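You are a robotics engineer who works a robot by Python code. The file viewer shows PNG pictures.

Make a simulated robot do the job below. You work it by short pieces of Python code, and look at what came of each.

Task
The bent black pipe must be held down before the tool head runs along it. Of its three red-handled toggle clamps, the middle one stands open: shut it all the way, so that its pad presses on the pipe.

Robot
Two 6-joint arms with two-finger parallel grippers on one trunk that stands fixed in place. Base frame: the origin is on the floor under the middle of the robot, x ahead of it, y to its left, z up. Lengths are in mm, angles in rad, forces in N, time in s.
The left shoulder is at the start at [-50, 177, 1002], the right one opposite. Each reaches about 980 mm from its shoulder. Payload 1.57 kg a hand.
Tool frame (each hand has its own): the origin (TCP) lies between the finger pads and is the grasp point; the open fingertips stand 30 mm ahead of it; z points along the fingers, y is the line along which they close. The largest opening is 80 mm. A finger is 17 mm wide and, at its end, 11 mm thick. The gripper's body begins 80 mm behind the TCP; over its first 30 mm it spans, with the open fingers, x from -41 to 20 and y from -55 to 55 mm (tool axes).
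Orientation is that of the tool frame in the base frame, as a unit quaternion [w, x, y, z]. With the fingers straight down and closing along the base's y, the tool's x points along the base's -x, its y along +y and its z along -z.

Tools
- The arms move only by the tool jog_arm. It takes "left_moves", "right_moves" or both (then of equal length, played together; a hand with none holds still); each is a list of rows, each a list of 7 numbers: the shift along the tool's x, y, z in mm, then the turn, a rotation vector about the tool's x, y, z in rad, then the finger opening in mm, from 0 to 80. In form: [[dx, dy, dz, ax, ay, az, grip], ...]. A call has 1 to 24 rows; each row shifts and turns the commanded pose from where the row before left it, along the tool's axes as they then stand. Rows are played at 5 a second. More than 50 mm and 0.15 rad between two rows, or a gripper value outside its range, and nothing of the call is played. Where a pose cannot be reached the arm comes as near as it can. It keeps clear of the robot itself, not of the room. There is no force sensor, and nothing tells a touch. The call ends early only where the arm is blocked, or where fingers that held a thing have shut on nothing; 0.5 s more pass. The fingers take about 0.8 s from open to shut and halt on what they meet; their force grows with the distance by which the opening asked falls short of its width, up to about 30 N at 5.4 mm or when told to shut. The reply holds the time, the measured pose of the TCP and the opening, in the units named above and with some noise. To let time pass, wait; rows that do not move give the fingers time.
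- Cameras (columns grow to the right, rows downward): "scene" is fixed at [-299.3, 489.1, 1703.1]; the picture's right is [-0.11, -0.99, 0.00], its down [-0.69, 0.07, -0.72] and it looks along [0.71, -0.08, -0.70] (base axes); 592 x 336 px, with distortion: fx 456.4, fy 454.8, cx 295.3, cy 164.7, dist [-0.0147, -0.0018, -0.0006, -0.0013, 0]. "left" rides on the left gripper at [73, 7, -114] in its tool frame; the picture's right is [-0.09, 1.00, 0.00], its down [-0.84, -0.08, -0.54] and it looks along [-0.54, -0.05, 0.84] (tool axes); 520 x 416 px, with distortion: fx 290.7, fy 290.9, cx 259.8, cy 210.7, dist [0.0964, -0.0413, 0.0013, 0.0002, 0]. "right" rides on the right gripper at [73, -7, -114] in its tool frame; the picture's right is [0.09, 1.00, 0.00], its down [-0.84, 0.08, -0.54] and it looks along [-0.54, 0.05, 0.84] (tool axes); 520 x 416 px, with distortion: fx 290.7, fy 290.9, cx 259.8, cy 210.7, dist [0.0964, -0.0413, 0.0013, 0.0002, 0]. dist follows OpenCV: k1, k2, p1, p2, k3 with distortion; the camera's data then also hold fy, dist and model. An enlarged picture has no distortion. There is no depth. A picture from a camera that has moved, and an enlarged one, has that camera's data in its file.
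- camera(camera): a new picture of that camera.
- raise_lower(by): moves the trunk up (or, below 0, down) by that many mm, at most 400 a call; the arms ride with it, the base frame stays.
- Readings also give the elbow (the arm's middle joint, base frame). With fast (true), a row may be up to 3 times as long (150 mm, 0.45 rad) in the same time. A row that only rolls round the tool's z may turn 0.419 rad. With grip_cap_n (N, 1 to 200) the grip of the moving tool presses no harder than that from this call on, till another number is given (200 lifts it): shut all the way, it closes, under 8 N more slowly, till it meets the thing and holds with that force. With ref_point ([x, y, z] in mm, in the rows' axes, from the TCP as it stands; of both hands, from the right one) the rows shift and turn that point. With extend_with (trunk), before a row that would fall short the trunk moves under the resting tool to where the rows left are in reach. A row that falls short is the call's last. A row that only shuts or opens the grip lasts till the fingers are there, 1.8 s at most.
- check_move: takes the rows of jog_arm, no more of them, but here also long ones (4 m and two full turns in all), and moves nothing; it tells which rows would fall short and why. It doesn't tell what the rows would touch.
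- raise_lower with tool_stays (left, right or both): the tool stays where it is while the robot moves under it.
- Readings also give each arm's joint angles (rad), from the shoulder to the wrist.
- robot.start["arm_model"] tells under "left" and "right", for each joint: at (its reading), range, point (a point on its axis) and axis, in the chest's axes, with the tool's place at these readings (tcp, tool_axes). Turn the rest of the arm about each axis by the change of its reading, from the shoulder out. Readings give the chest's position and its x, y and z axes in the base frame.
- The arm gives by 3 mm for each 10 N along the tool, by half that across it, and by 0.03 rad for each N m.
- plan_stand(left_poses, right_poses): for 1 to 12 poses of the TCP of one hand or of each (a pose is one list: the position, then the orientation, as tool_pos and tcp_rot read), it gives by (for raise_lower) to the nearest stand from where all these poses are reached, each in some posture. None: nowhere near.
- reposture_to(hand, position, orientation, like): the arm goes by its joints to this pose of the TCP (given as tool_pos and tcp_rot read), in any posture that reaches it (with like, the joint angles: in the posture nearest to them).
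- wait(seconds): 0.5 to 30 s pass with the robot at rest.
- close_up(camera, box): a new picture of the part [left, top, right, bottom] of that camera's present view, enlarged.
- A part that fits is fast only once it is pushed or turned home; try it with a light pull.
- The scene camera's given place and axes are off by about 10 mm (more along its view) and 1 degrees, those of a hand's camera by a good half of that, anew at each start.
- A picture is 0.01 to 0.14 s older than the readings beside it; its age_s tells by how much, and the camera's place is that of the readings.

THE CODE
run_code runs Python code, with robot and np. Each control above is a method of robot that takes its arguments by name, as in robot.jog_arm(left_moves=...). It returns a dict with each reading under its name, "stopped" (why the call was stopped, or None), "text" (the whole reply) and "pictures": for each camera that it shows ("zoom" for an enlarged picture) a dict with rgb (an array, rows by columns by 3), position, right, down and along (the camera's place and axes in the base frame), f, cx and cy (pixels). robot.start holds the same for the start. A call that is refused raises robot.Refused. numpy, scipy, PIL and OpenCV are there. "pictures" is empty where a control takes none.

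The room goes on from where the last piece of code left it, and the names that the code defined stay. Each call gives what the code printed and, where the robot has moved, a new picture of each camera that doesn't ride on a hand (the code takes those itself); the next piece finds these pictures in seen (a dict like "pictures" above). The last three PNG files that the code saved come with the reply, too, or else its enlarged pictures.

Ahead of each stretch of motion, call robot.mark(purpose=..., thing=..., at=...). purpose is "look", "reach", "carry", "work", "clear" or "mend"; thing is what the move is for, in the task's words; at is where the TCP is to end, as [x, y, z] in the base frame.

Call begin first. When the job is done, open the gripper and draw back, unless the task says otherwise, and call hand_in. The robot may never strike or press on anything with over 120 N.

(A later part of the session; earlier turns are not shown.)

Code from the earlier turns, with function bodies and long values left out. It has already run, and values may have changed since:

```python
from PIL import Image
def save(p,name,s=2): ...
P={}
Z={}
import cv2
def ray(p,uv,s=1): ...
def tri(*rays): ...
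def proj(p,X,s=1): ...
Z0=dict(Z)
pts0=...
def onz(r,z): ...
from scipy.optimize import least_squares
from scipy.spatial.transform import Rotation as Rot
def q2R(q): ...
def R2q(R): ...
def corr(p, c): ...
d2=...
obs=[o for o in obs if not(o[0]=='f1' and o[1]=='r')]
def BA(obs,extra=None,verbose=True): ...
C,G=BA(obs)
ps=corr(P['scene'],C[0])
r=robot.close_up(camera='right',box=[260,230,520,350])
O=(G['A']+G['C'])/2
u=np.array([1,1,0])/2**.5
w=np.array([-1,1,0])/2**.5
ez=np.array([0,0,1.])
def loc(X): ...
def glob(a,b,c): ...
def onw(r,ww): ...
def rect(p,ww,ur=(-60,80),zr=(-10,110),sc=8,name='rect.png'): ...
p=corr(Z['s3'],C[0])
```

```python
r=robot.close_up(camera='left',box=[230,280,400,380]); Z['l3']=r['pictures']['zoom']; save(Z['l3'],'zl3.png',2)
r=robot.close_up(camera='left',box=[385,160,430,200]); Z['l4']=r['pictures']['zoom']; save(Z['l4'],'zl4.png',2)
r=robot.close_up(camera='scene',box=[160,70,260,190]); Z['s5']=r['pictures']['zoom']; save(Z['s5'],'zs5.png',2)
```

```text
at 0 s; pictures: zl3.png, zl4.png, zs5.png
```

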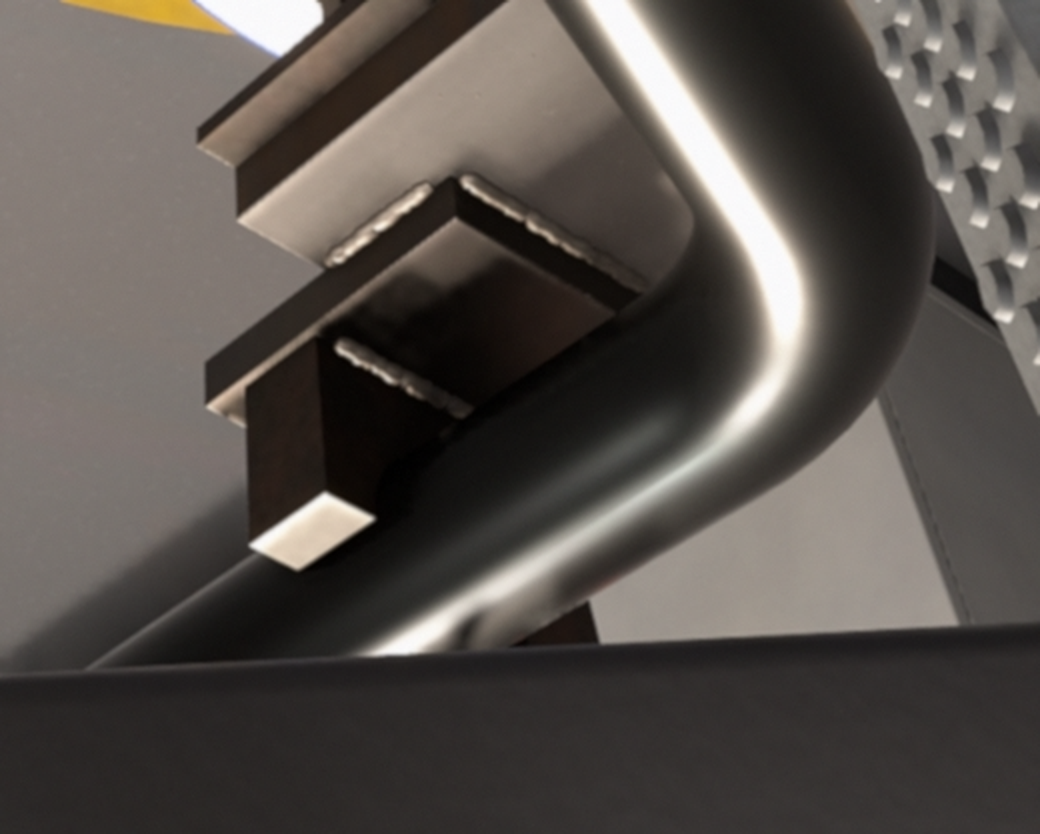

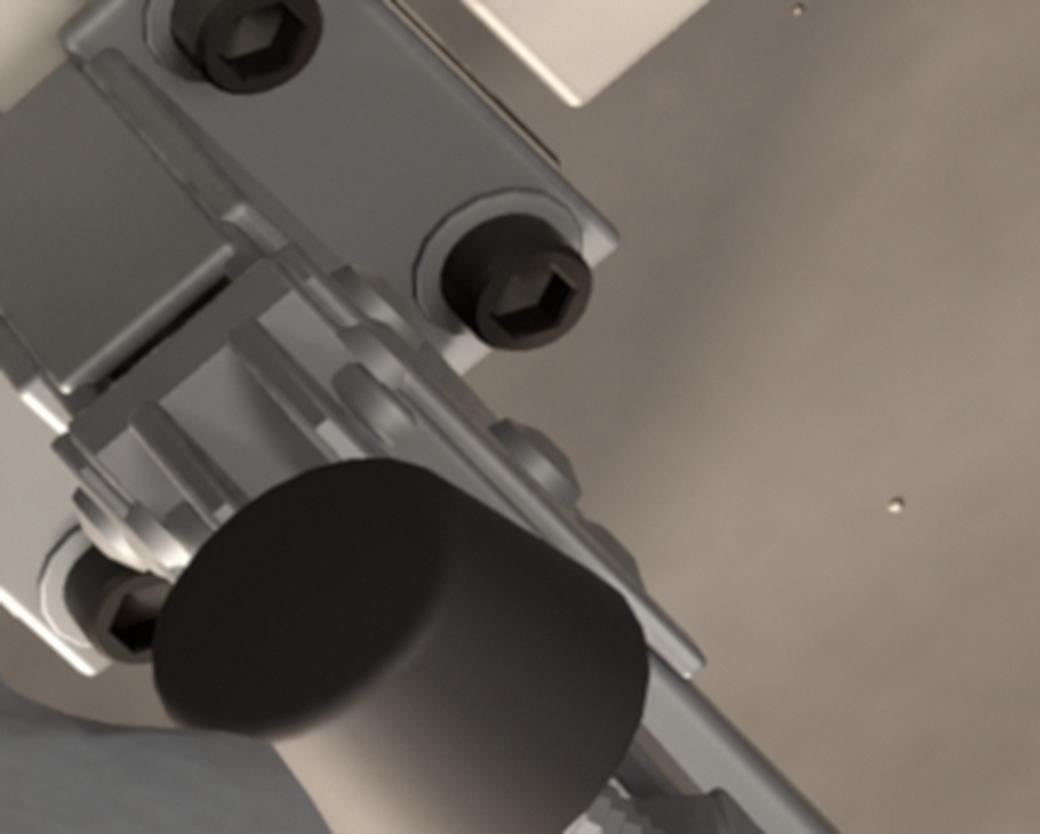

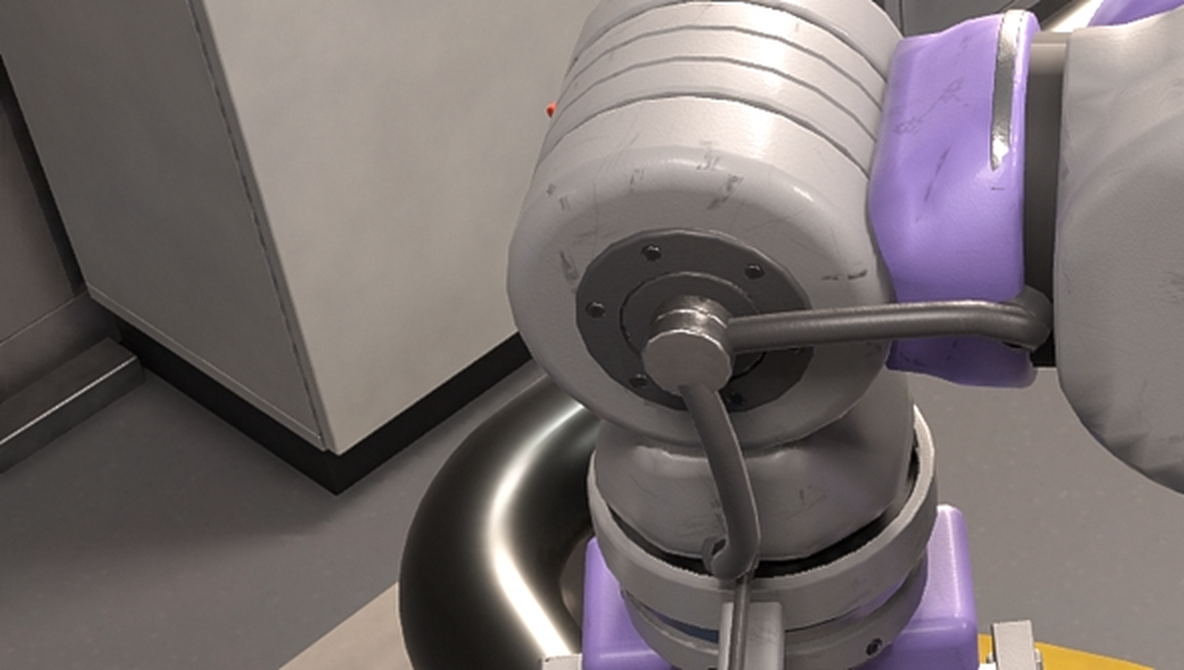

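```python
for k in ['b1','b2','b3','b4']: print(k,loc(G[k]))
pl=corr(Z['l3'],C[1])
cs={'b1':(297,571),'b2':(250,546),'b3':(326,492),'b4':(375,518)}
red=ray(corr(Z['s5'],C[0]),(549,109),2)
for z in [940,960,984.7,1000,1020]:
    Q={k:loc(onz(ray(pl,uv,2),z)) for k,uv in cs.items()}
    off=np.mean([Q[k]-loc(G[k]) for k in Q],0)
    print(z,'size',np.linalg.norm(Q['b1']-Q['b4']),np.linalg.norm(Q['b2']-Q['b3']),np.linalg.norm(Q['b3']-Q['b4']),Q['b4']-Q['b1'],'off',off,'red',loc(onw(red,off[1]+6))-off)
```

```text
b1 [-90.42 -18.61 -23.28]
b2 [-111.29  -18.11  -23.28]
b3 [-110.93   18.01  -23.28]
b4 [-90.33  17.89 -23.27]
940 size 42.18044022592884 41.61705140848157 23.687118652489573 [-0.59 42.18  0.  ] off [ 310.21 -415.63  -44.72] red [75.98  6.   14.82]
960 size 39.94979439036613 39.41619949903034 22.43446286474419 [-0.56 39.95  0.  ] off [ 287.96 -392.53  -24.72] red [67.23  6.   22.21]
984.7 size 37.194946783446206 36.69814739085809 20.887432966878826 [-0.52 37.19  0.  ] off [ 260.49 -364.01   -0.02] red [56.42  6.   31.33]
1000 size 35.48850271924075 35.01449568012792 19.929151289253678 [-0.49 35.49  0.  ] off [ 243.46 -346.34   15.28] red [49.73  6.   36.98]
1020 size 33.257856883677974 32.81364377067669 18.67649550150835 [-0.46 33.25  0.  ] off [ 221.22 -323.25   35.28] red [40.98  6.   44.36]
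at 0 s; pictures: none, as the robot has not moved
```

```python
cmdP=np.array(robot.start['left_tool_pos'],float); cmdR=q2R(robot.start['left_tcp_rot'])
def rows_for(poses,g):
    p,R=cmdP.copy(),cmdR.copy(); rows=[]
    for i,(p2,R2) in enumerate(poses):
        rows.append([*map(float,R.T@(p2-p)),*map(float,Rot.from_matrix(R.T@R2).as_rotvec()),float(g[i] if np.ndim(g) else g)]); p,R=p2,R2
    return rows
def line(p2,R2,n):
    rv=Rot.from_matrix(cmdR.T@R2).as_rotvec(); out=[]
    for i in range(1,n+1):
        t=i/n; s=3*t*t-2*t**3
        out.append((cmdP+s*(p2-cmdP),cmdR@Rot.from_rotvec(s*rv).as_matrix()))
    return out
def play(poses,g):
    global cmdP,cmdR,last
    last=robot.jog_arm(left_moves=rows_for(poses,g)); cmdP,cmdR=poses[-1]
    print(last['text']); print('stopped',last['stopped'],'cmd',loc(cmdP),'meas',loc(last['left_tool_pos']))
    return last
Rw=np.stack([w,u,-ez],1); print(np.linalg.det(Rw))
pre=glob(26,0,83+30+38)
ps_=line(pre,Rw,9); gs=[70,55,40,25,10,0,0,0,0]
ck=robot.check_move(left_moves=rows_for(ps_+[(glob(26,0,110),Rw),(glob(52,0,50),Rw)],gs+[0,0])); print(ck['text'])
```

```text
0.9999999999999999
every row is in reach
at 0 s; pictures: scene
```

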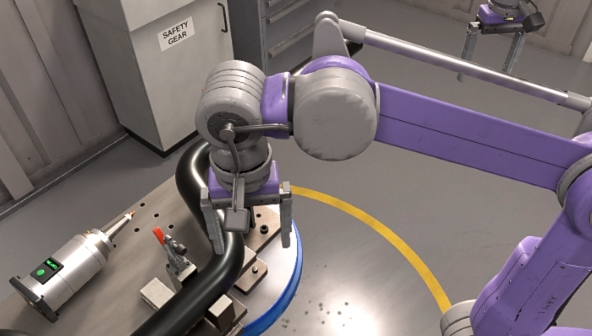

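```python
robot.mark(purpose='reach',thing='red handle of the middle toggle clamp',at=[float(v) for v in pre])
r1=play(ps_,gs)
P1={}
for c in ['scene','left']:
    r=robot.camera(camera=c); P1[c]=r['pictures'][c]; save(P1[c],c+'.png',2)
def zoom(cam,X,half,name,s=2):
    p=robot.camera(camera=cam)['pictures'][cam]; c=proj(corr(p,C[0 if cam=='scene' else 1]),X)
    H,W=p['rgb'].shape[:2]
    box=[int(max(0,c[0]-half)),int(max(0,c[1]-half)),int(min(W,c[0]+half)),int(min(H,c[1]+half))]
    z=robot.close_up(camera=cam,box=box)['pictures']['zoom']; save(z,name,s); return z
Z['l5']=zoom('left',glob(0,0,65),60,'zl5.png')
```

```text
time_s: 2.3
left_tool_pos: [170.6, 674.1, 1159.9]
left_tcp_rot: [0.001, 0.382, 0.924, -0.001]
left_gripper_width: 0.0
left_joint angles: [1.244, 0.358, 0.0, 1.309, 0.126, 1.529, -2.032]
left_elbow: [31.8, 290.8, 1314.7]
right_tool_pos: [410.8, 42.3, 1210.3]
right_tcp_rot: [0.0, 0.001, 1.0, 0.0]
right_gripper_width: 80.1
right_joint angles: [-0.501, 0.229, 0.0, 1.073, -0.065, 1.454, 0.504]
right_elbow: [59.4, -139.5, 1323.7]
left joints allow a turn about the tool's z of: [0.873, -4.887]
trunk travel left (down, up): [-284.0, 44.0]
chest position: [-78.6, -0.0, 1007.4]
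chest axes: [[0.9911, 0.0, -0.1332], [0.0, 1.0, 0.0], [0.1332, 0.0, 0.9911]]
stopped None cmd [ 26.   0. 151.] meas [ 24.38   0.81 151.9 ]
at 2 s; pictures: scene, scene.png, left.png, zl5.png
```

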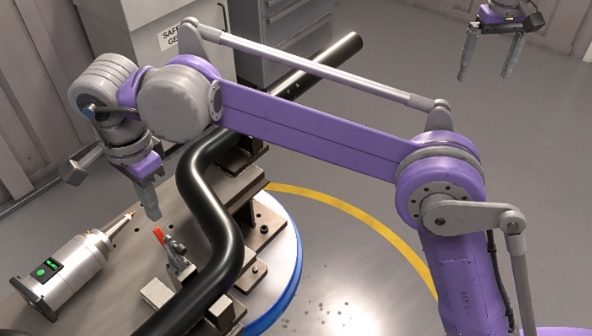

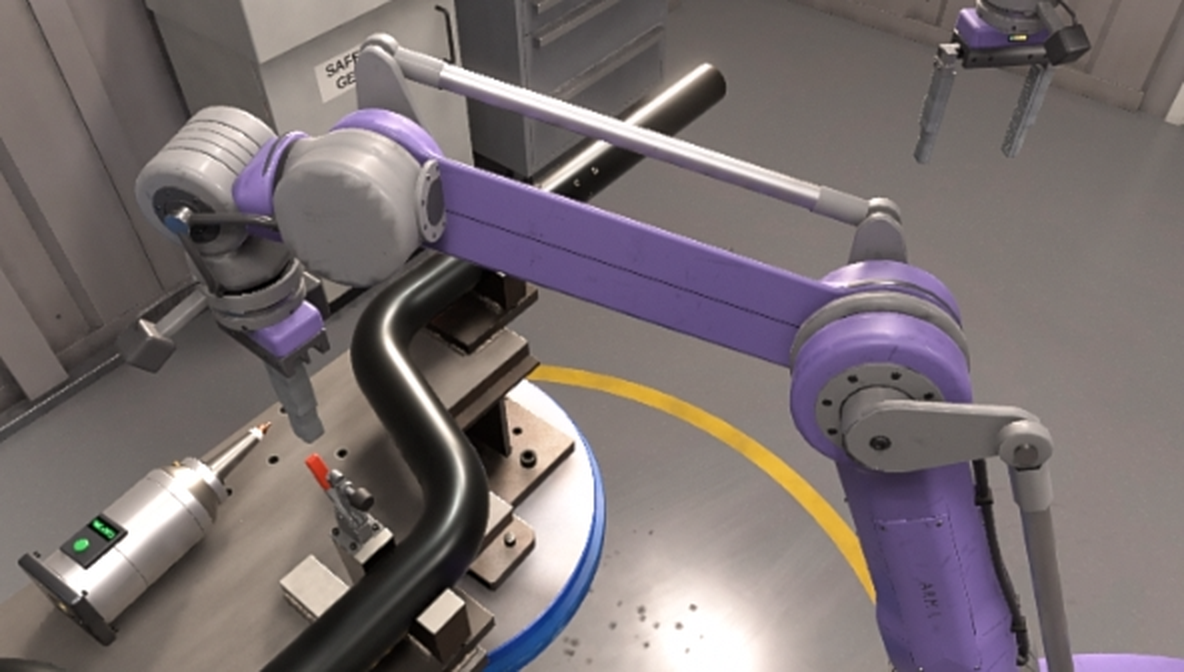

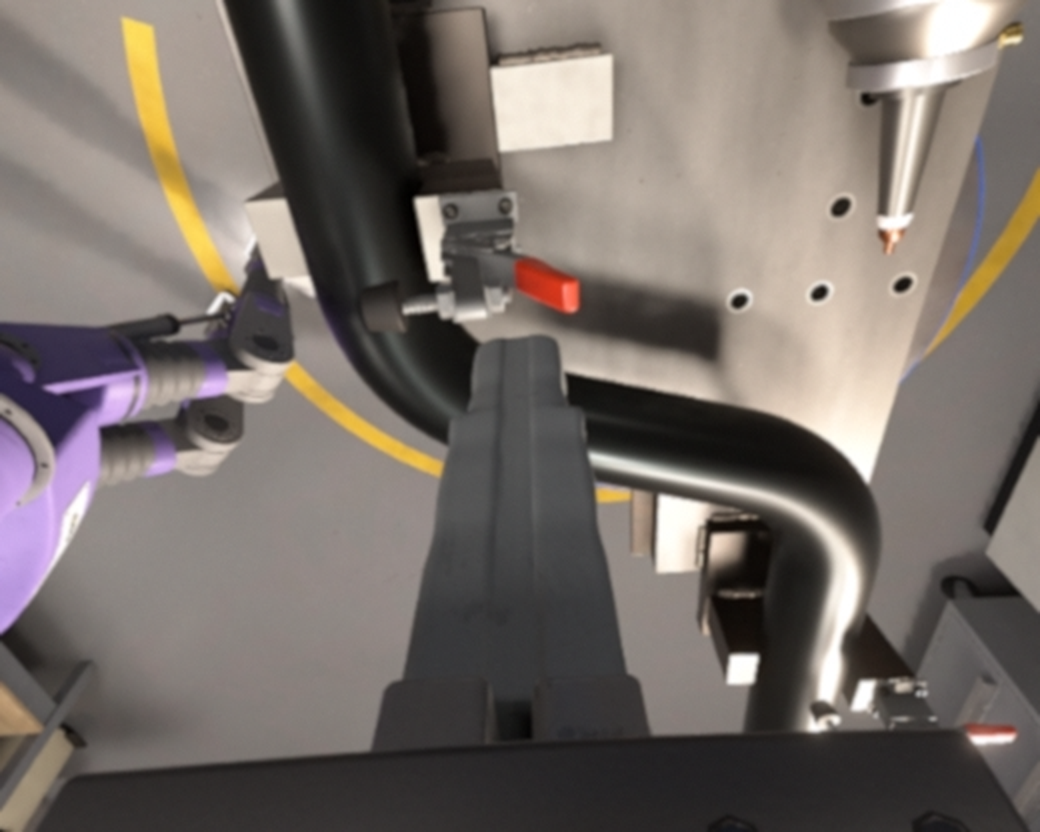

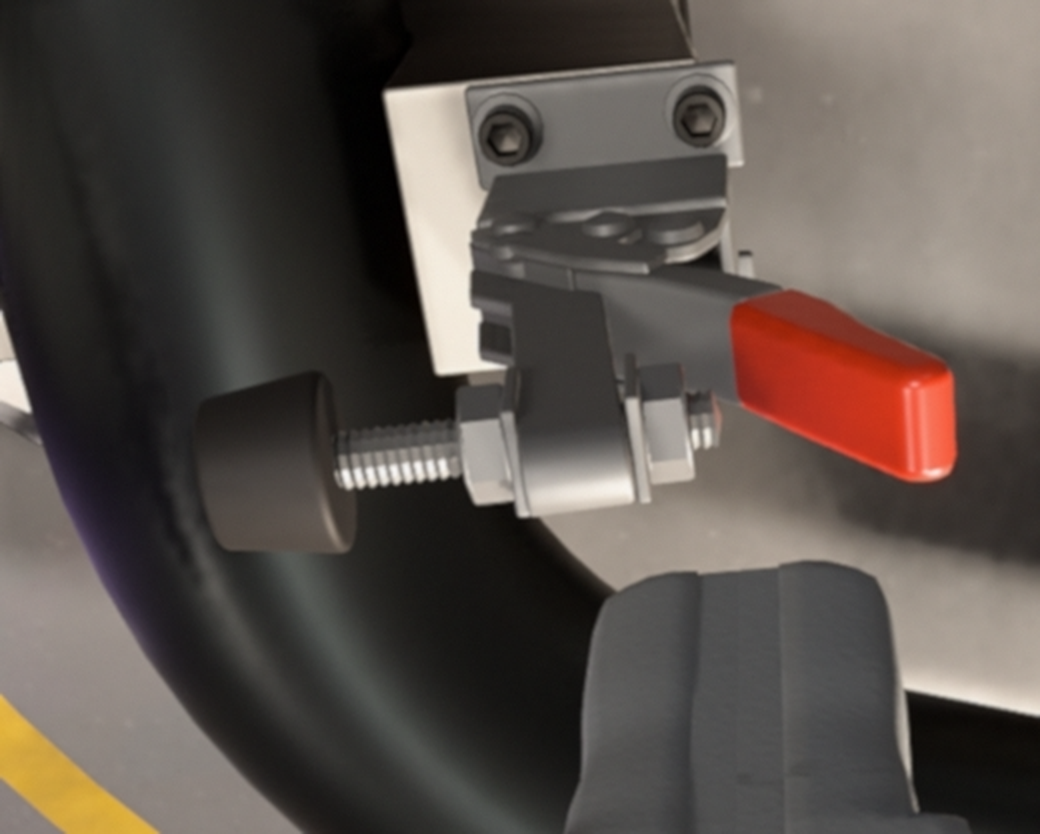

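```python
r=robot.close_up(camera='left',box=[350,300,520,390]); Z['l6']=r['pictures']['zoom']; save(Z['l6'],'zl6.png',2)
r=robot.close_up(camera='left',box=[235,10,475,170]); Z['l7']=r['pictures']['zoom']; save(Z['l7'],'zl7.png',2.5)
Z['s6']=zoom('scene',glob(20,0,100),30,'zs6.png')
tipP=np.array(r1['left_tool_pos'])+30*q2R(r1['left_tcp_rot'])[:,2]
print(proj(corr(Z['s6'],C[0]),tipP,2),proj(corr(Z['l5'],C[1]),tipP+5*w,2),proj(Z['l5'],tipP+5*w,2))
print(Z['l5']['position'],Z['l6']['position'],Z['l7']['position'],P1['left']['position'])
```

```text
[538.52 232.2 ] [758.   593.34] [733.54 601.43]
[ 124.6  731.  1273.9] [ 124.6  731.  1273.9] [ 124.6  731.  1273.9] [ 124.6  731.  1273.9]
at 2 s; pictures: zl6.png, zl7.png, zs6.png
```

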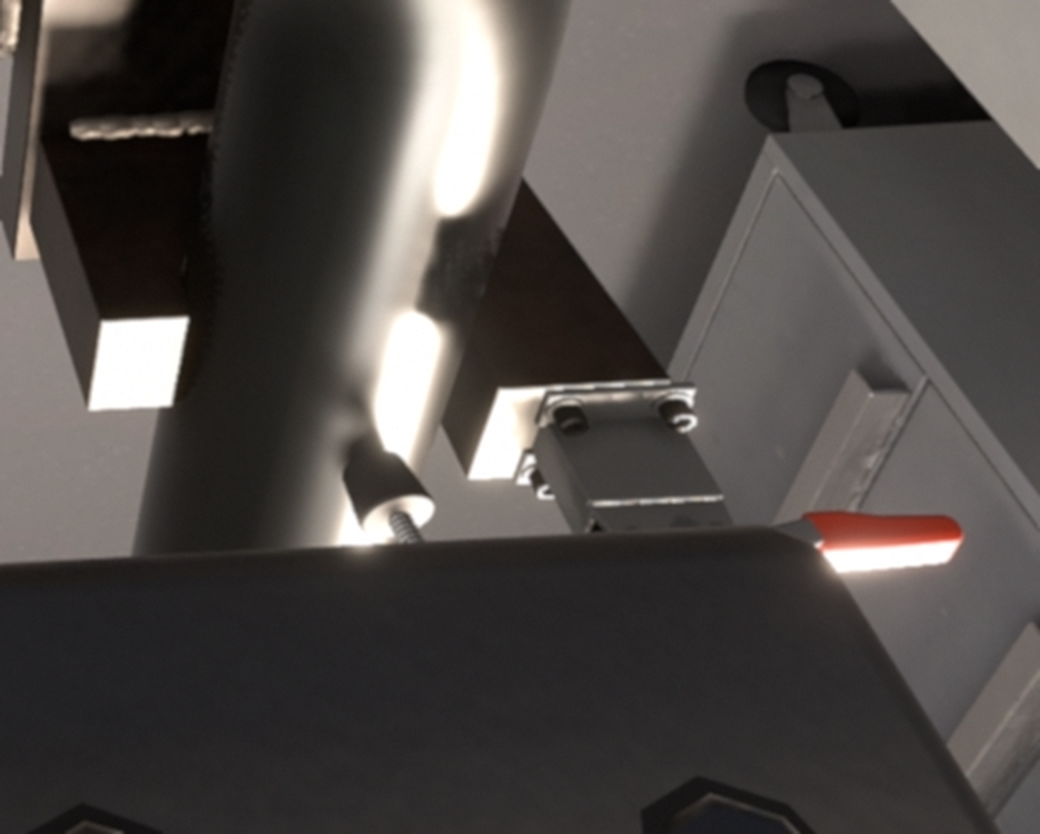

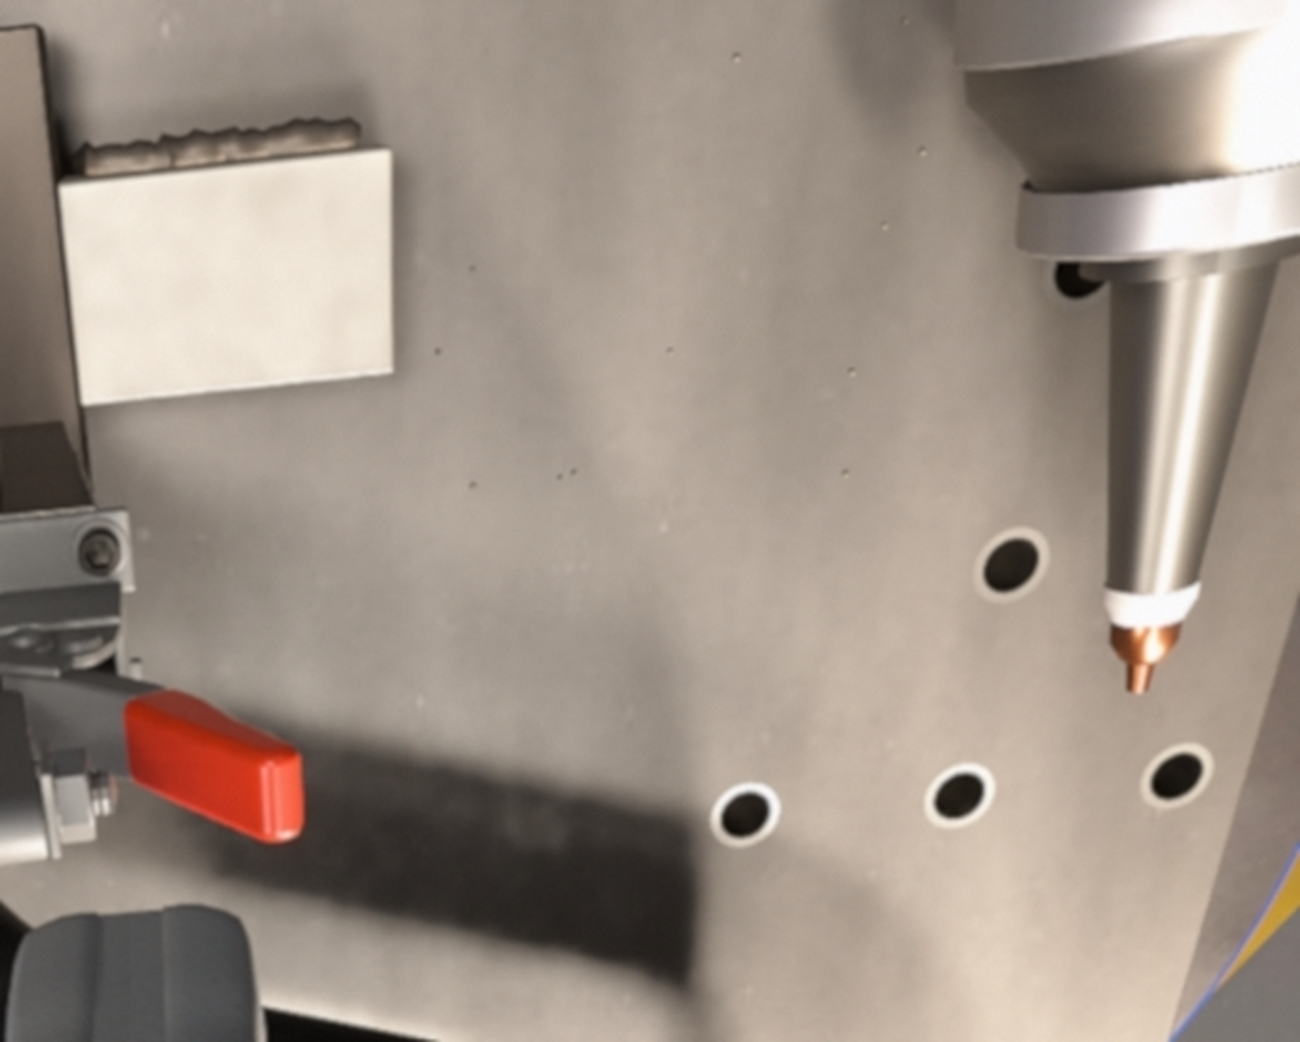

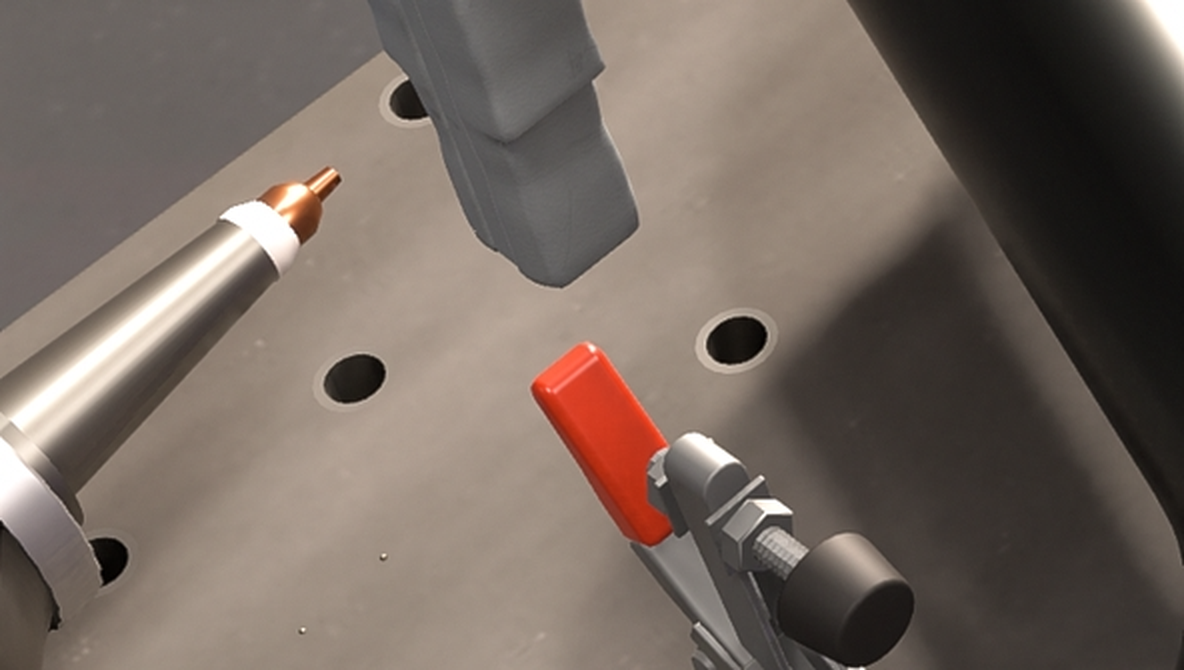

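```python
obs2=list(obs)
for k,uv in {'A':(701,119),'B':(506,141),'ped':(384,92),'bp':(736,63),'tip1':(948,372),'tip2':(949,472)}.items(): obs2.append((k,'l',Z['l5'],uv,2))
for k,uv in {'blk':(393,372),'blk2':(391,149),'ha':(1011,565),'hc':(746,814),'hd':(959,796),'he':(1177,776),'tt':(1137,691)}.items(): obs2.append((k,'l',Z['l7'],uv,2.5))
for k,uv in {'hc':(526,229),'hd':(445,167),'he':(369,108),'tt':(327,147)}.items(): obs2.append((k,'s',Z['s2'],uv,2.5))
for k,uv in cs.items(): obs2.append(('x'+k,'l',Z['l3'],uv,2))
for k,uv in {'b1':(172,405),'b2':(89,410),'b3':(102,320),'b4':(189,317)}.items(): obs2.append(('x'+k,'l',Z['l6'],uv,2))
R1=q2R(r1['left_tcp_rot'])
def extra(C,G):
    r=[(G[k][2]-G['ha'][2])/0.3 for k in('hc','hd','he')]
    r+=list((proj(corr(Z['l5'],C[1]),tipP+7.5*R1[:,0],2)-[739,569])/[4,10])
    r+=list((proj(corr(Z['s6'],C[0]),tipP+7.5*R1[:,0],2)-[507,256])/[8,8])
    r+=list((proj(corr(Z['s6'],C[0]),tipP-10.5*R1[:,1],2)-[600,260])/[8,8])
    return r
C,G=BA(obs2,extra)
O=(G['A']+G['C'])/2; O[2]=G['ped'][2]; print('O',O)
for k in ['tip1','tip2','pad','ped','bp','A','B','C','b1','b2','b3','b4','xb1','xb2','xb3','xb4']: print(k,loc(G[k]))
off=np.mean([loc(G['x'+k])-loc(G[k]) for k in cs],0); print(off)
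p=corr(Z['l6'],C[1])
for n,uv,ww in [('ped',(499,388),18),('A',(683,422),12.7),('B',(571,424),12.7),('tip',(962,537),5.5),('tipfar',(948,560),-5.5),('grip0',(824,546),5.5),('padtop',(398,515),0),('padbot',(372,468),0)]:
    print(n,loc(onw(ray(p,uv,2),off[1]+ww))-off)
rect(corr(Z['l5'],C[1]),7.5,name='rect.png')
print(loc(tipP))
```

```text
[[-1.34 -0.26  0.36 -3.03 -0.78 -9.17]
 [-0.51 -0.35  0.11  0.13 -2.16  4.59]
 [ 0.15  0.07  0.12  0.42  0.29 -0.97]]
A [ 158.89  677.49 1003.33] [0.78 0.75 1.58] [0.2, 0.4, 0.1]
B [ 141.63  660.02 1003.34] [0.81 0.74 1.58] [0.6, 0.2, 0.4]
C [ 159.76  641.85 1003.33] [0.96 0.79 1.61] [0.1, 0.1]
b1 [106.79 580.93 974.35] [1.44 0.87 3.17] [0.3, 0.3]
b2 [ 91.32 566.29 974.35] [1.37 0.86 3.18] [0.4, 0.4]
b3 [ 65.59 592.72 974.35] [1.32 1.02 3.18] [0.6, 0.5]
b4 [ 80.61 607.44 974.36] [1.38 1.04 3.18] [0.5, 0.4]
bb [412.93 504.53 747.16] [3.8  1.29 3.53] [0.9, 0.8, 0.3]
blk [193.49 723.76 911.84] [0.9  1.05 2.34] [0.5, 0.7, 0.1]
blk2 [166.64 750.6  911.83] [0.95 1.19 2.33] [0.4, 0.4, 0.1]
bp [158.79 684.54 998.25] [0.81 0.78 1.83] [0.5, 0.7, 0.1]
f1 [486.27 311.76  -0.  ] [5.68 3.11 1.  ] [0.1, 0.2]
f2 [525.09 285.38  -0.  ] [5.8  3.12 1.  ] [0.1, 0.2]
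f3 [543.53 310.51  -0.01] [5.81 3.08 1.  ] [0.1, 0.2]
f4 [562.83 309.47  -0.01] [5.85 3.11 1.  ] [0.2, 0.4]
f5 [738.17 263.66  -0.  ] [6.43 3.08 1.  ] [0.1, 0.3]
f6 [533.89 371.16  -0.01] [5.67 3.09 0.99] [0.1, 0.1]
f7 [487.83 461.3   -0.06] [5.57 3.1  0.99] [0.4, 0.7]
f8 [509.9  450.32   0.06] [5.6  3.09 0.99] [0.4, 0.6]
ha [329.64 782.17 895.05] [1.67 1.43 3.51] [0.2, 0.3, 0.3]
hb [290.47 825.56 895.05] [1.87 1.89 3.52] [0.2, 0.2]
hc [330.38 707.66 895.05] [1.55 1.01 3.51] [0.1, 0.1]
hd [366.04 743.19 895.06] [1.82 1.18 3.52] [0.2, 0.3]
he [401.63 778.73 895.05] [2.09 1.37 3.52] [0.2, 0.2]
pad [ 134.02  634.09 1076.04] [2.37 1.39 3.76] [0.1, 0.1]
pc [107.01 545.79 914.99] [2.35 0.95 5.81] [0.2, 0.2]
pc2 [244.6  523.54 883.54] [11.53  1.03 18.42] [0.4, 0.5]
pc3 [442.59 441.72 733.31] [3.88 1.6  3.33] [0.7, 0.7]
ped [126.71 653.33 997.66] [0.89 0.74 1.67] [0.3, 0.4, 0.1]
pin [273.52 532.06 781.83] [10.29  1.26 17.61] [0.2, 0.3]
sh [467.46 516.56 733.32] [3.94 1.41 3.33] [0.5, 0.4, 0.5]
tip1 [ 182.12  689.31 1078.21] [0.69 0.7  1.63] [0.5, 0.8, 0.4]
tip2 [ 189.08  681.87 1078.69] [0.68 0.69 1.63] [0.8, 0.5, 0.2]
tt [349.39 778.66 934.49] [4.03 1.76 5.96] [0.2, 0.3]
xb1 [559.06 503.74 973.17] [3.54 1.65 3.52] [0.2, 0.2]
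xb2 [542.19 489.53 974.32] [3.32 1.67 3.43] [0.0, 0.0]
xb3 [516.32 515.59 973.51] [3.04 1.49 3.32] [0.0, 0.0]
xb4 [531.9  530.37 973.52] [3.25 1.47 3.4 ] [0.1, 0.0]
O [159.33 659.67 997.66]
tip1 [37.08  4.84 80.56]
tip2 [36.74 -5.34 81.03]
pad [-35.98  -0.2   78.39]
ped [-27.55  18.58   0.  ]
bp [17.21 17.96  0.6 ]
A [12.3  12.91  5.67]
B [-12.27  12.76   5.68]
C [-12.3  -12.91   5.67]
b1 [-92.82 -18.53 -23.31]
b2 [-114.12  -17.94  -23.31]
b3 [-113.62   18.94  -23.31]
b4 [-92.59  18.73 -23.3 ]
xb1 [ 172.4  -392.92  -24.49]
xb2 [ 150.42 -391.03  -23.34]
xb3 [ 150.55 -354.31  -24.14]
xb4 [ 172.02 -354.88  -24.14]
[ 264.64 -373.59   -0.72]
ped [-27.35  18.    -0.38]
A [12.39 12.7   7.27]
B [-12.76  12.7    6.37]
tip [60.95  5.5  33.42]
tipfar [62.07 -5.5  32.57]
grip0 [30.78  5.5  34.01]
padtop [-55.67   0.    19.13]
padbot [-56.92  -0.     7.28]
[ 18.14   2.16 132.24]
at 2 s; pictures: rect.png
```

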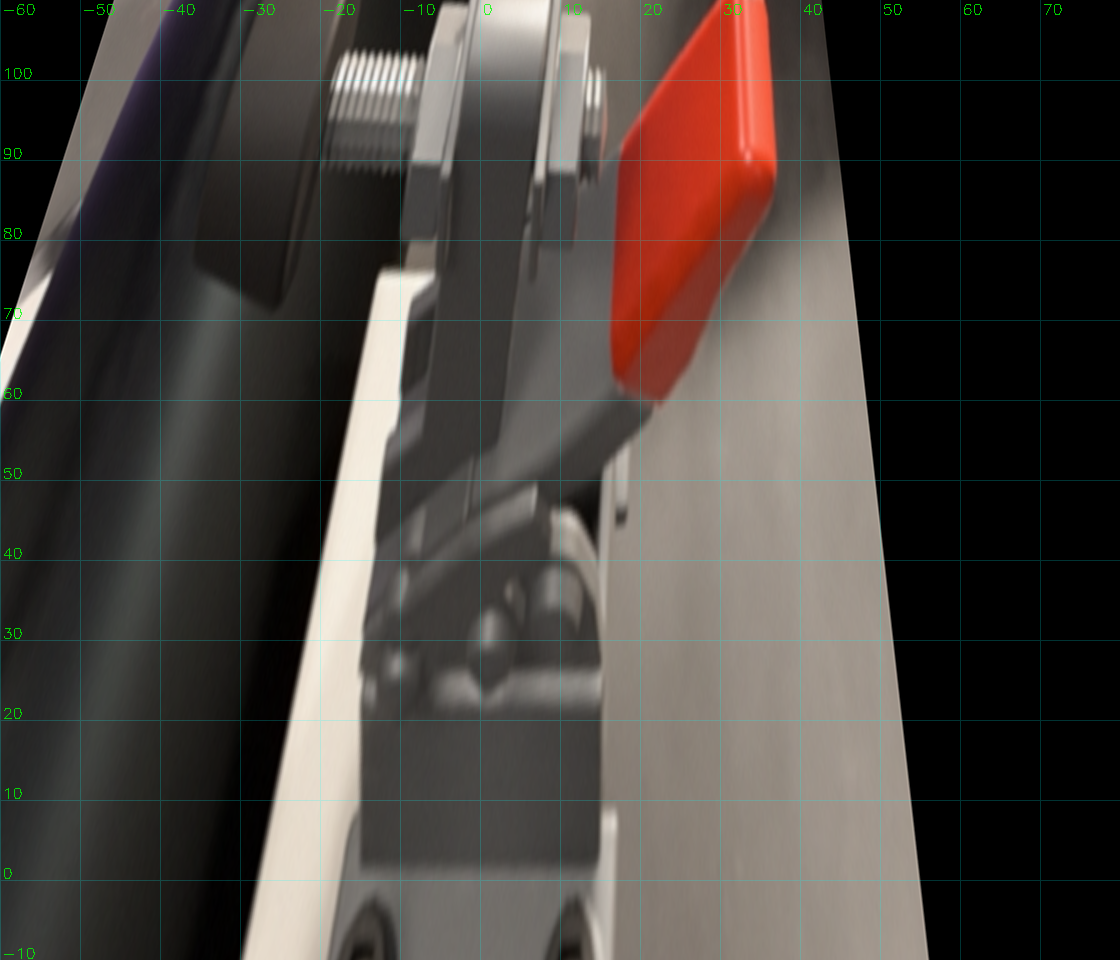

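```python
def arc(th,dz=0):
    t=np.radians(th); return glob(4+58.5*np.cos(t)-3.5,0,33+58.5*np.sin(t)+30+dz)
print(loc(cmdP))
path=[glob(22,1,157),glob(26,0.3,146),glob(28.5,0,133),glob(29.5,0,122),arc(60,2),arc(56),arc(50),arc(44),arc(38),arc(33),arc(30)]
robot.mark(purpose='work',thing='red handle of the middle toggle clamp',at=[float(v) for v in path[-1]])
r2=play([(p,Rw) for p in path],0)
Z['l8']=zoom('left',glob(0,0,45),95,'zl8.png')
Z['s8']=zoom('scene',glob(0,0,50),35,'zs8.png')
```

```text
[ 19.79   1.42 161.34]
time_s: 4.8
left_tool_pos: [195.5, 697.4, 1089.6]
left_tcp_rot: [0.0, 0.381, 0.924, 0.0]
left_gripper_width: 0.0
left_joint angles: [1.201, 0.428, 0.0, 1.496, 0.124, 1.524, -1.988]
left_elbow: [41.2, 308.5, 1304.6]
right_tool_pos: [410.8, 42.2, 1210.2]
right_tcp_rot: [0.0, 0.001, 1.0, 0.0]
right_gripper_width: 80.1
right_joint angles: [-0.501, 0.23, 0.0, 1.073, -0.065, 1.454, 0.504]
right_elbow: [59.4, -139.5, 1323.7]
left joints allow a turn about the tool's z of: [0.873, -4.887]
trunk travel left (down, up): [-284.0, 44.0]
chest position: [-78.6, -0.1, 1007.3]
chest axes: [[0.9911, 0.0, -0.1333], [0.0, 1.0, 0.0001], [0.1333, -0.0001, 0.9911]]
stopped None cmd [51.16  0.   92.25] meas [52.26  1.1  91.94]
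at 5 s; pictures: scene, zl8.png, zs8.png
```

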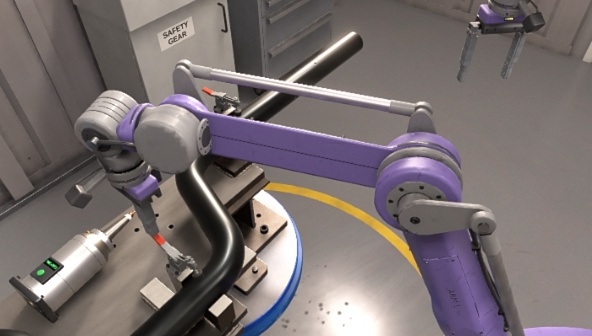

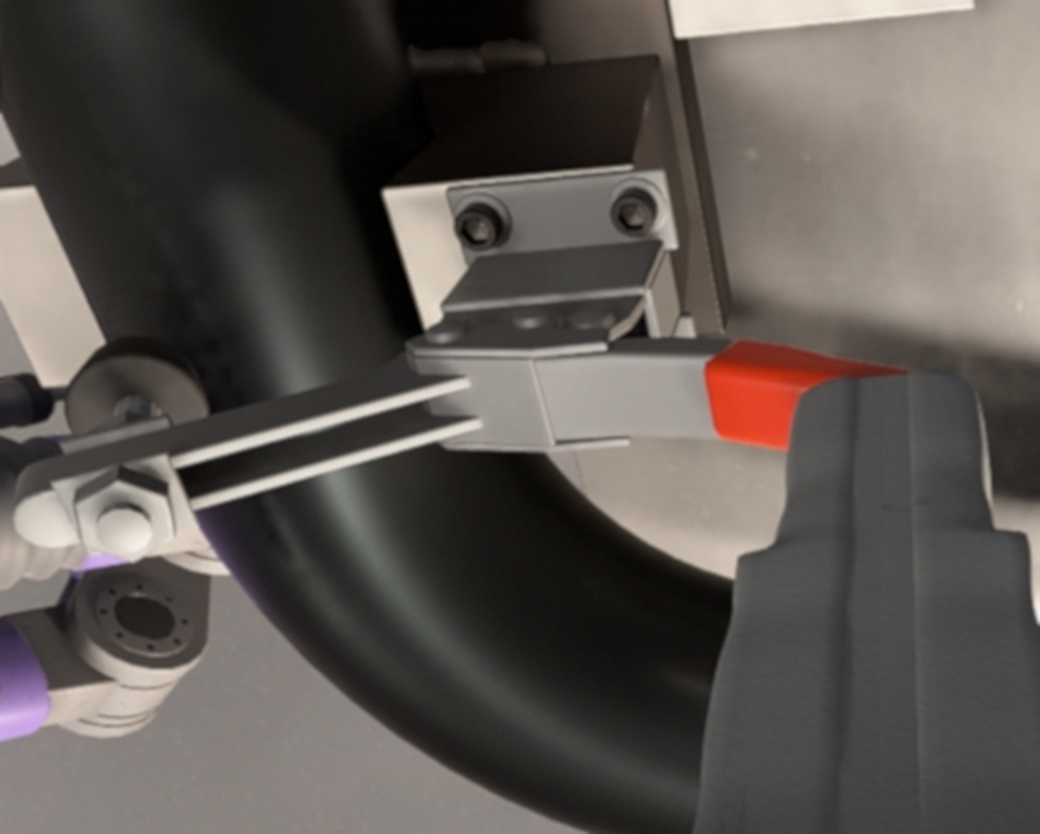

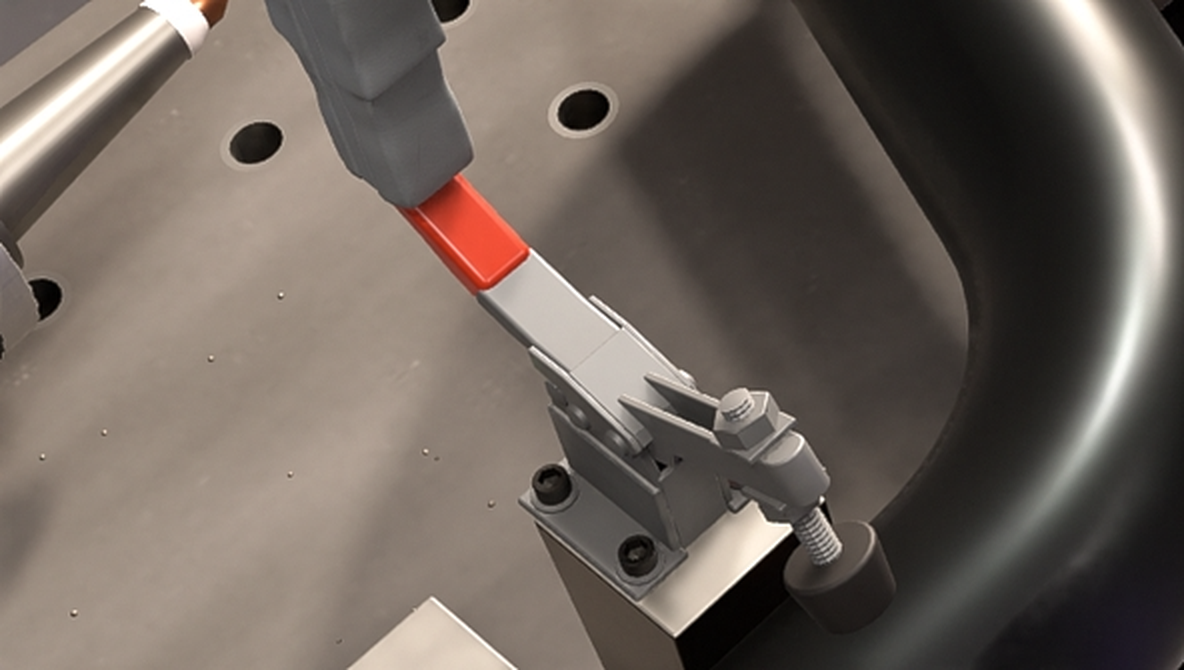

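```python
Z['s9']=zoom('scene',glob(*(off+[0,0,25])),22,'zs9.png')
O_=O.copy(); O=glob(*off)
rect(corr(Z['s9'],C[0]),6,ur=(-80,80),zr=(-20,70),sc=7,name='rectfar.png'); O=O_
rect(corr(Z['l8'],C[1]),6,ur=(-80,80),zr=(-20,80),sc=7,name='rect.png')
```

```text
at 5 s; pictures: zs9.png, rectfar.png, rect.png
```

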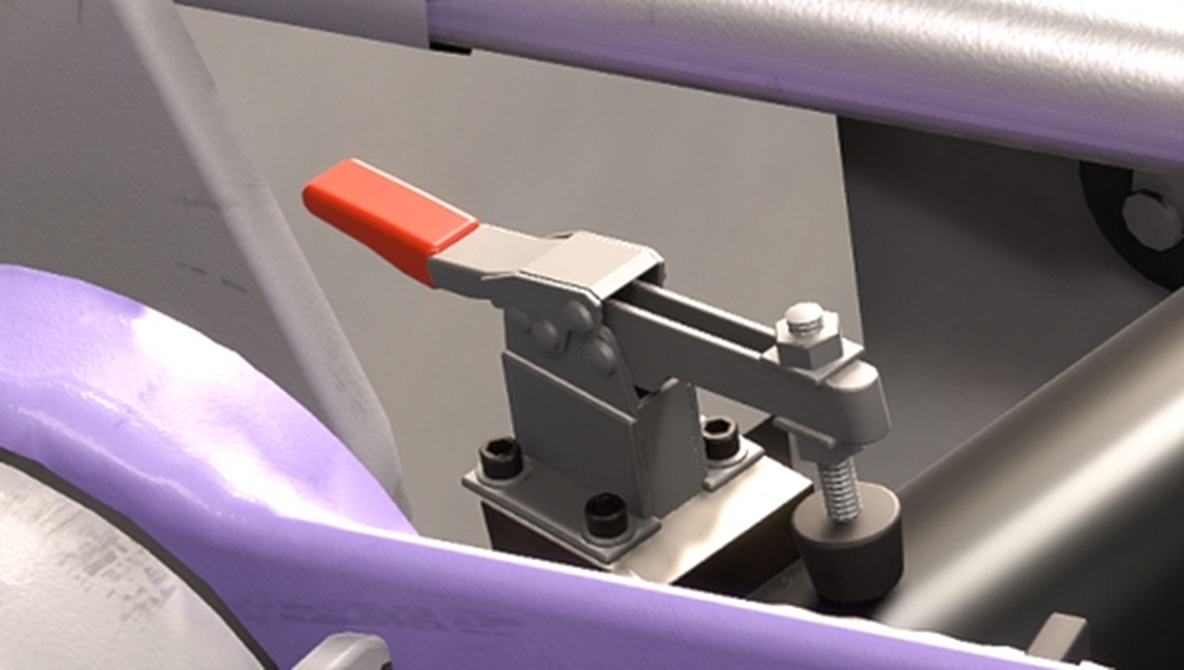

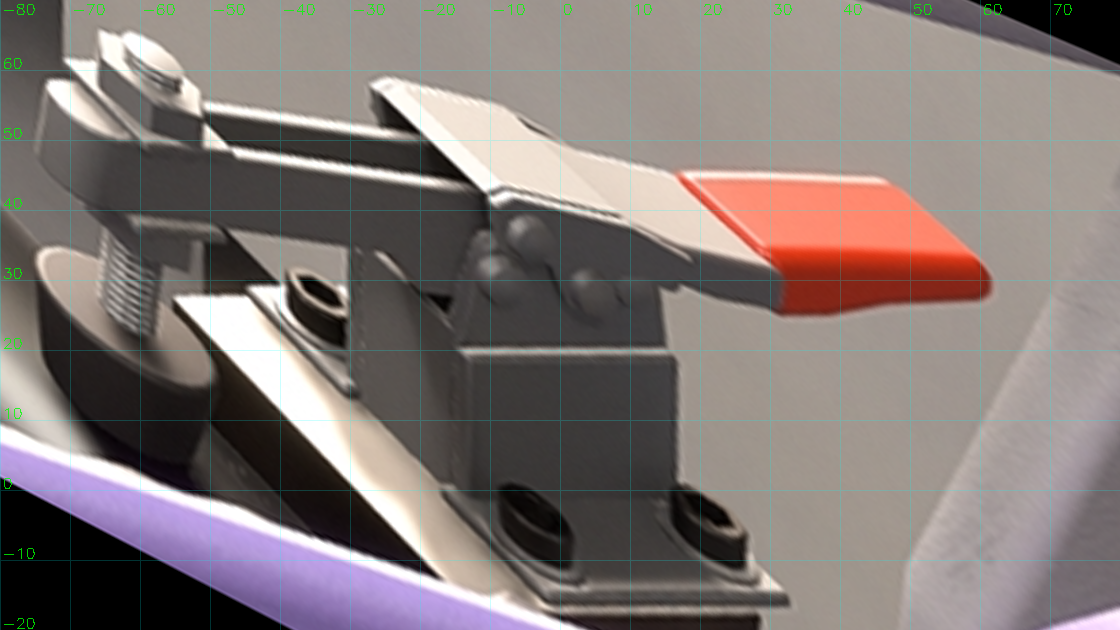

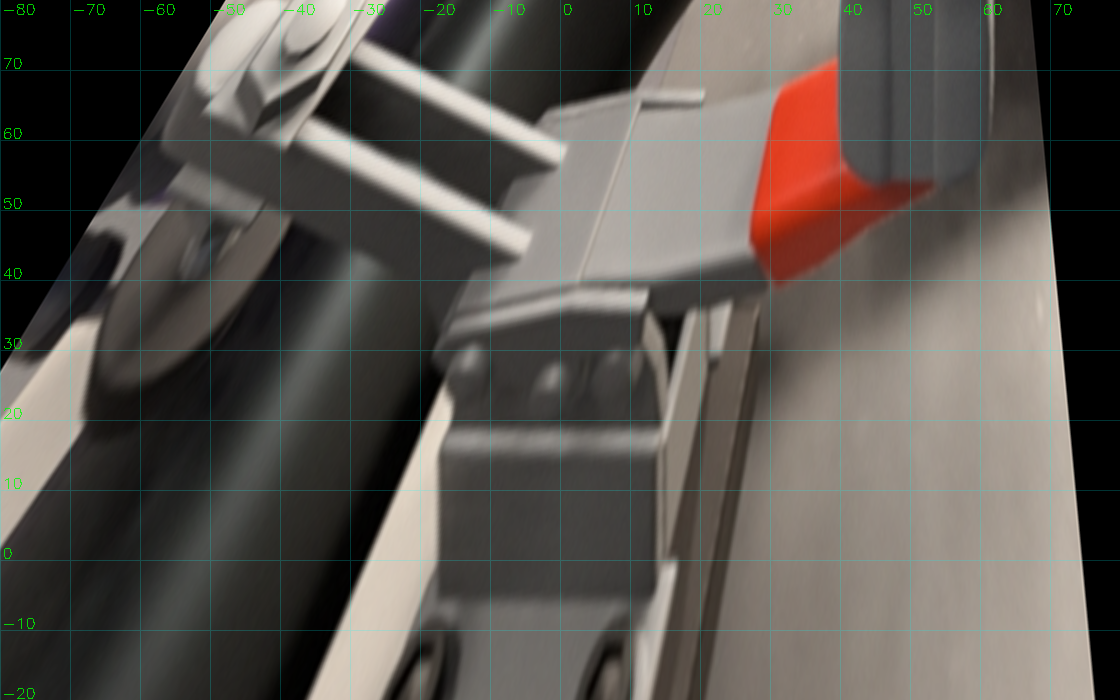

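```python
path=[glob(a,0,z+30) for a,z in [(52,59),(53.5,54),(54.7,48.5),(55.5,43),(55.8,38),(56,34),(56,31),(56,29)]]
robot.mark(purpose='work',thing='red handle of the middle toggle clamp',at=[float(v) for v in path[-1]])
r3=play([(p,Rw) for p in path],0)
Z['l9']=zoom('left',glob(0,0,35),110,'zl9.png')
Z['s10']=zoom('scene',glob(0,0,35),35,'zs10.png')
rect(corr(Z['l9'],C[1]),6,ur=(-80,80),zr=(-20,70),sc=7,name='rect.png')
```

```text
time_s: 6.9
left_tool_pos: [198.8, 698.8, 1062.3]
left_tcp_rot: [0.0, 0.381, 0.924, 0.002]
left_gripper_width: 0.0
left_joint angles: [1.19, 0.44, 0.0, 1.574, 0.124, 1.518, -1.976]
left_elbow: [44.8, 313.1, 1304.8]
right_tool_pos: [411.7, 42.2, 1209.7]
right_tcp_rot: [0.0, 0.001, 1.0, 0.0]
right_gripper_width: 80.1
right_joint angles: [-0.501, 0.229, 0.0, 1.073, -0.065, 1.454, 0.504]
right_elbow: [59.4, -139.5, 1323.7]
left joints allow a turn about the tool's z of: [0.873, -4.887]
trunk travel left (down, up): [-284.0, 44.0]
chest position: [-79.0, -1.0, 1006.0]
chest axes: [[0.9911, 0.0001, -0.1332], [0.0, 1.0, 0.0007], [0.1332, -0.0007, 0.9911]]
stopped None cmd [56. -0. 59.] meas [55.58 -0.24 64.64]
at 7 s; pictures: scene, zl9.png, zs10.png, rect.png
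```

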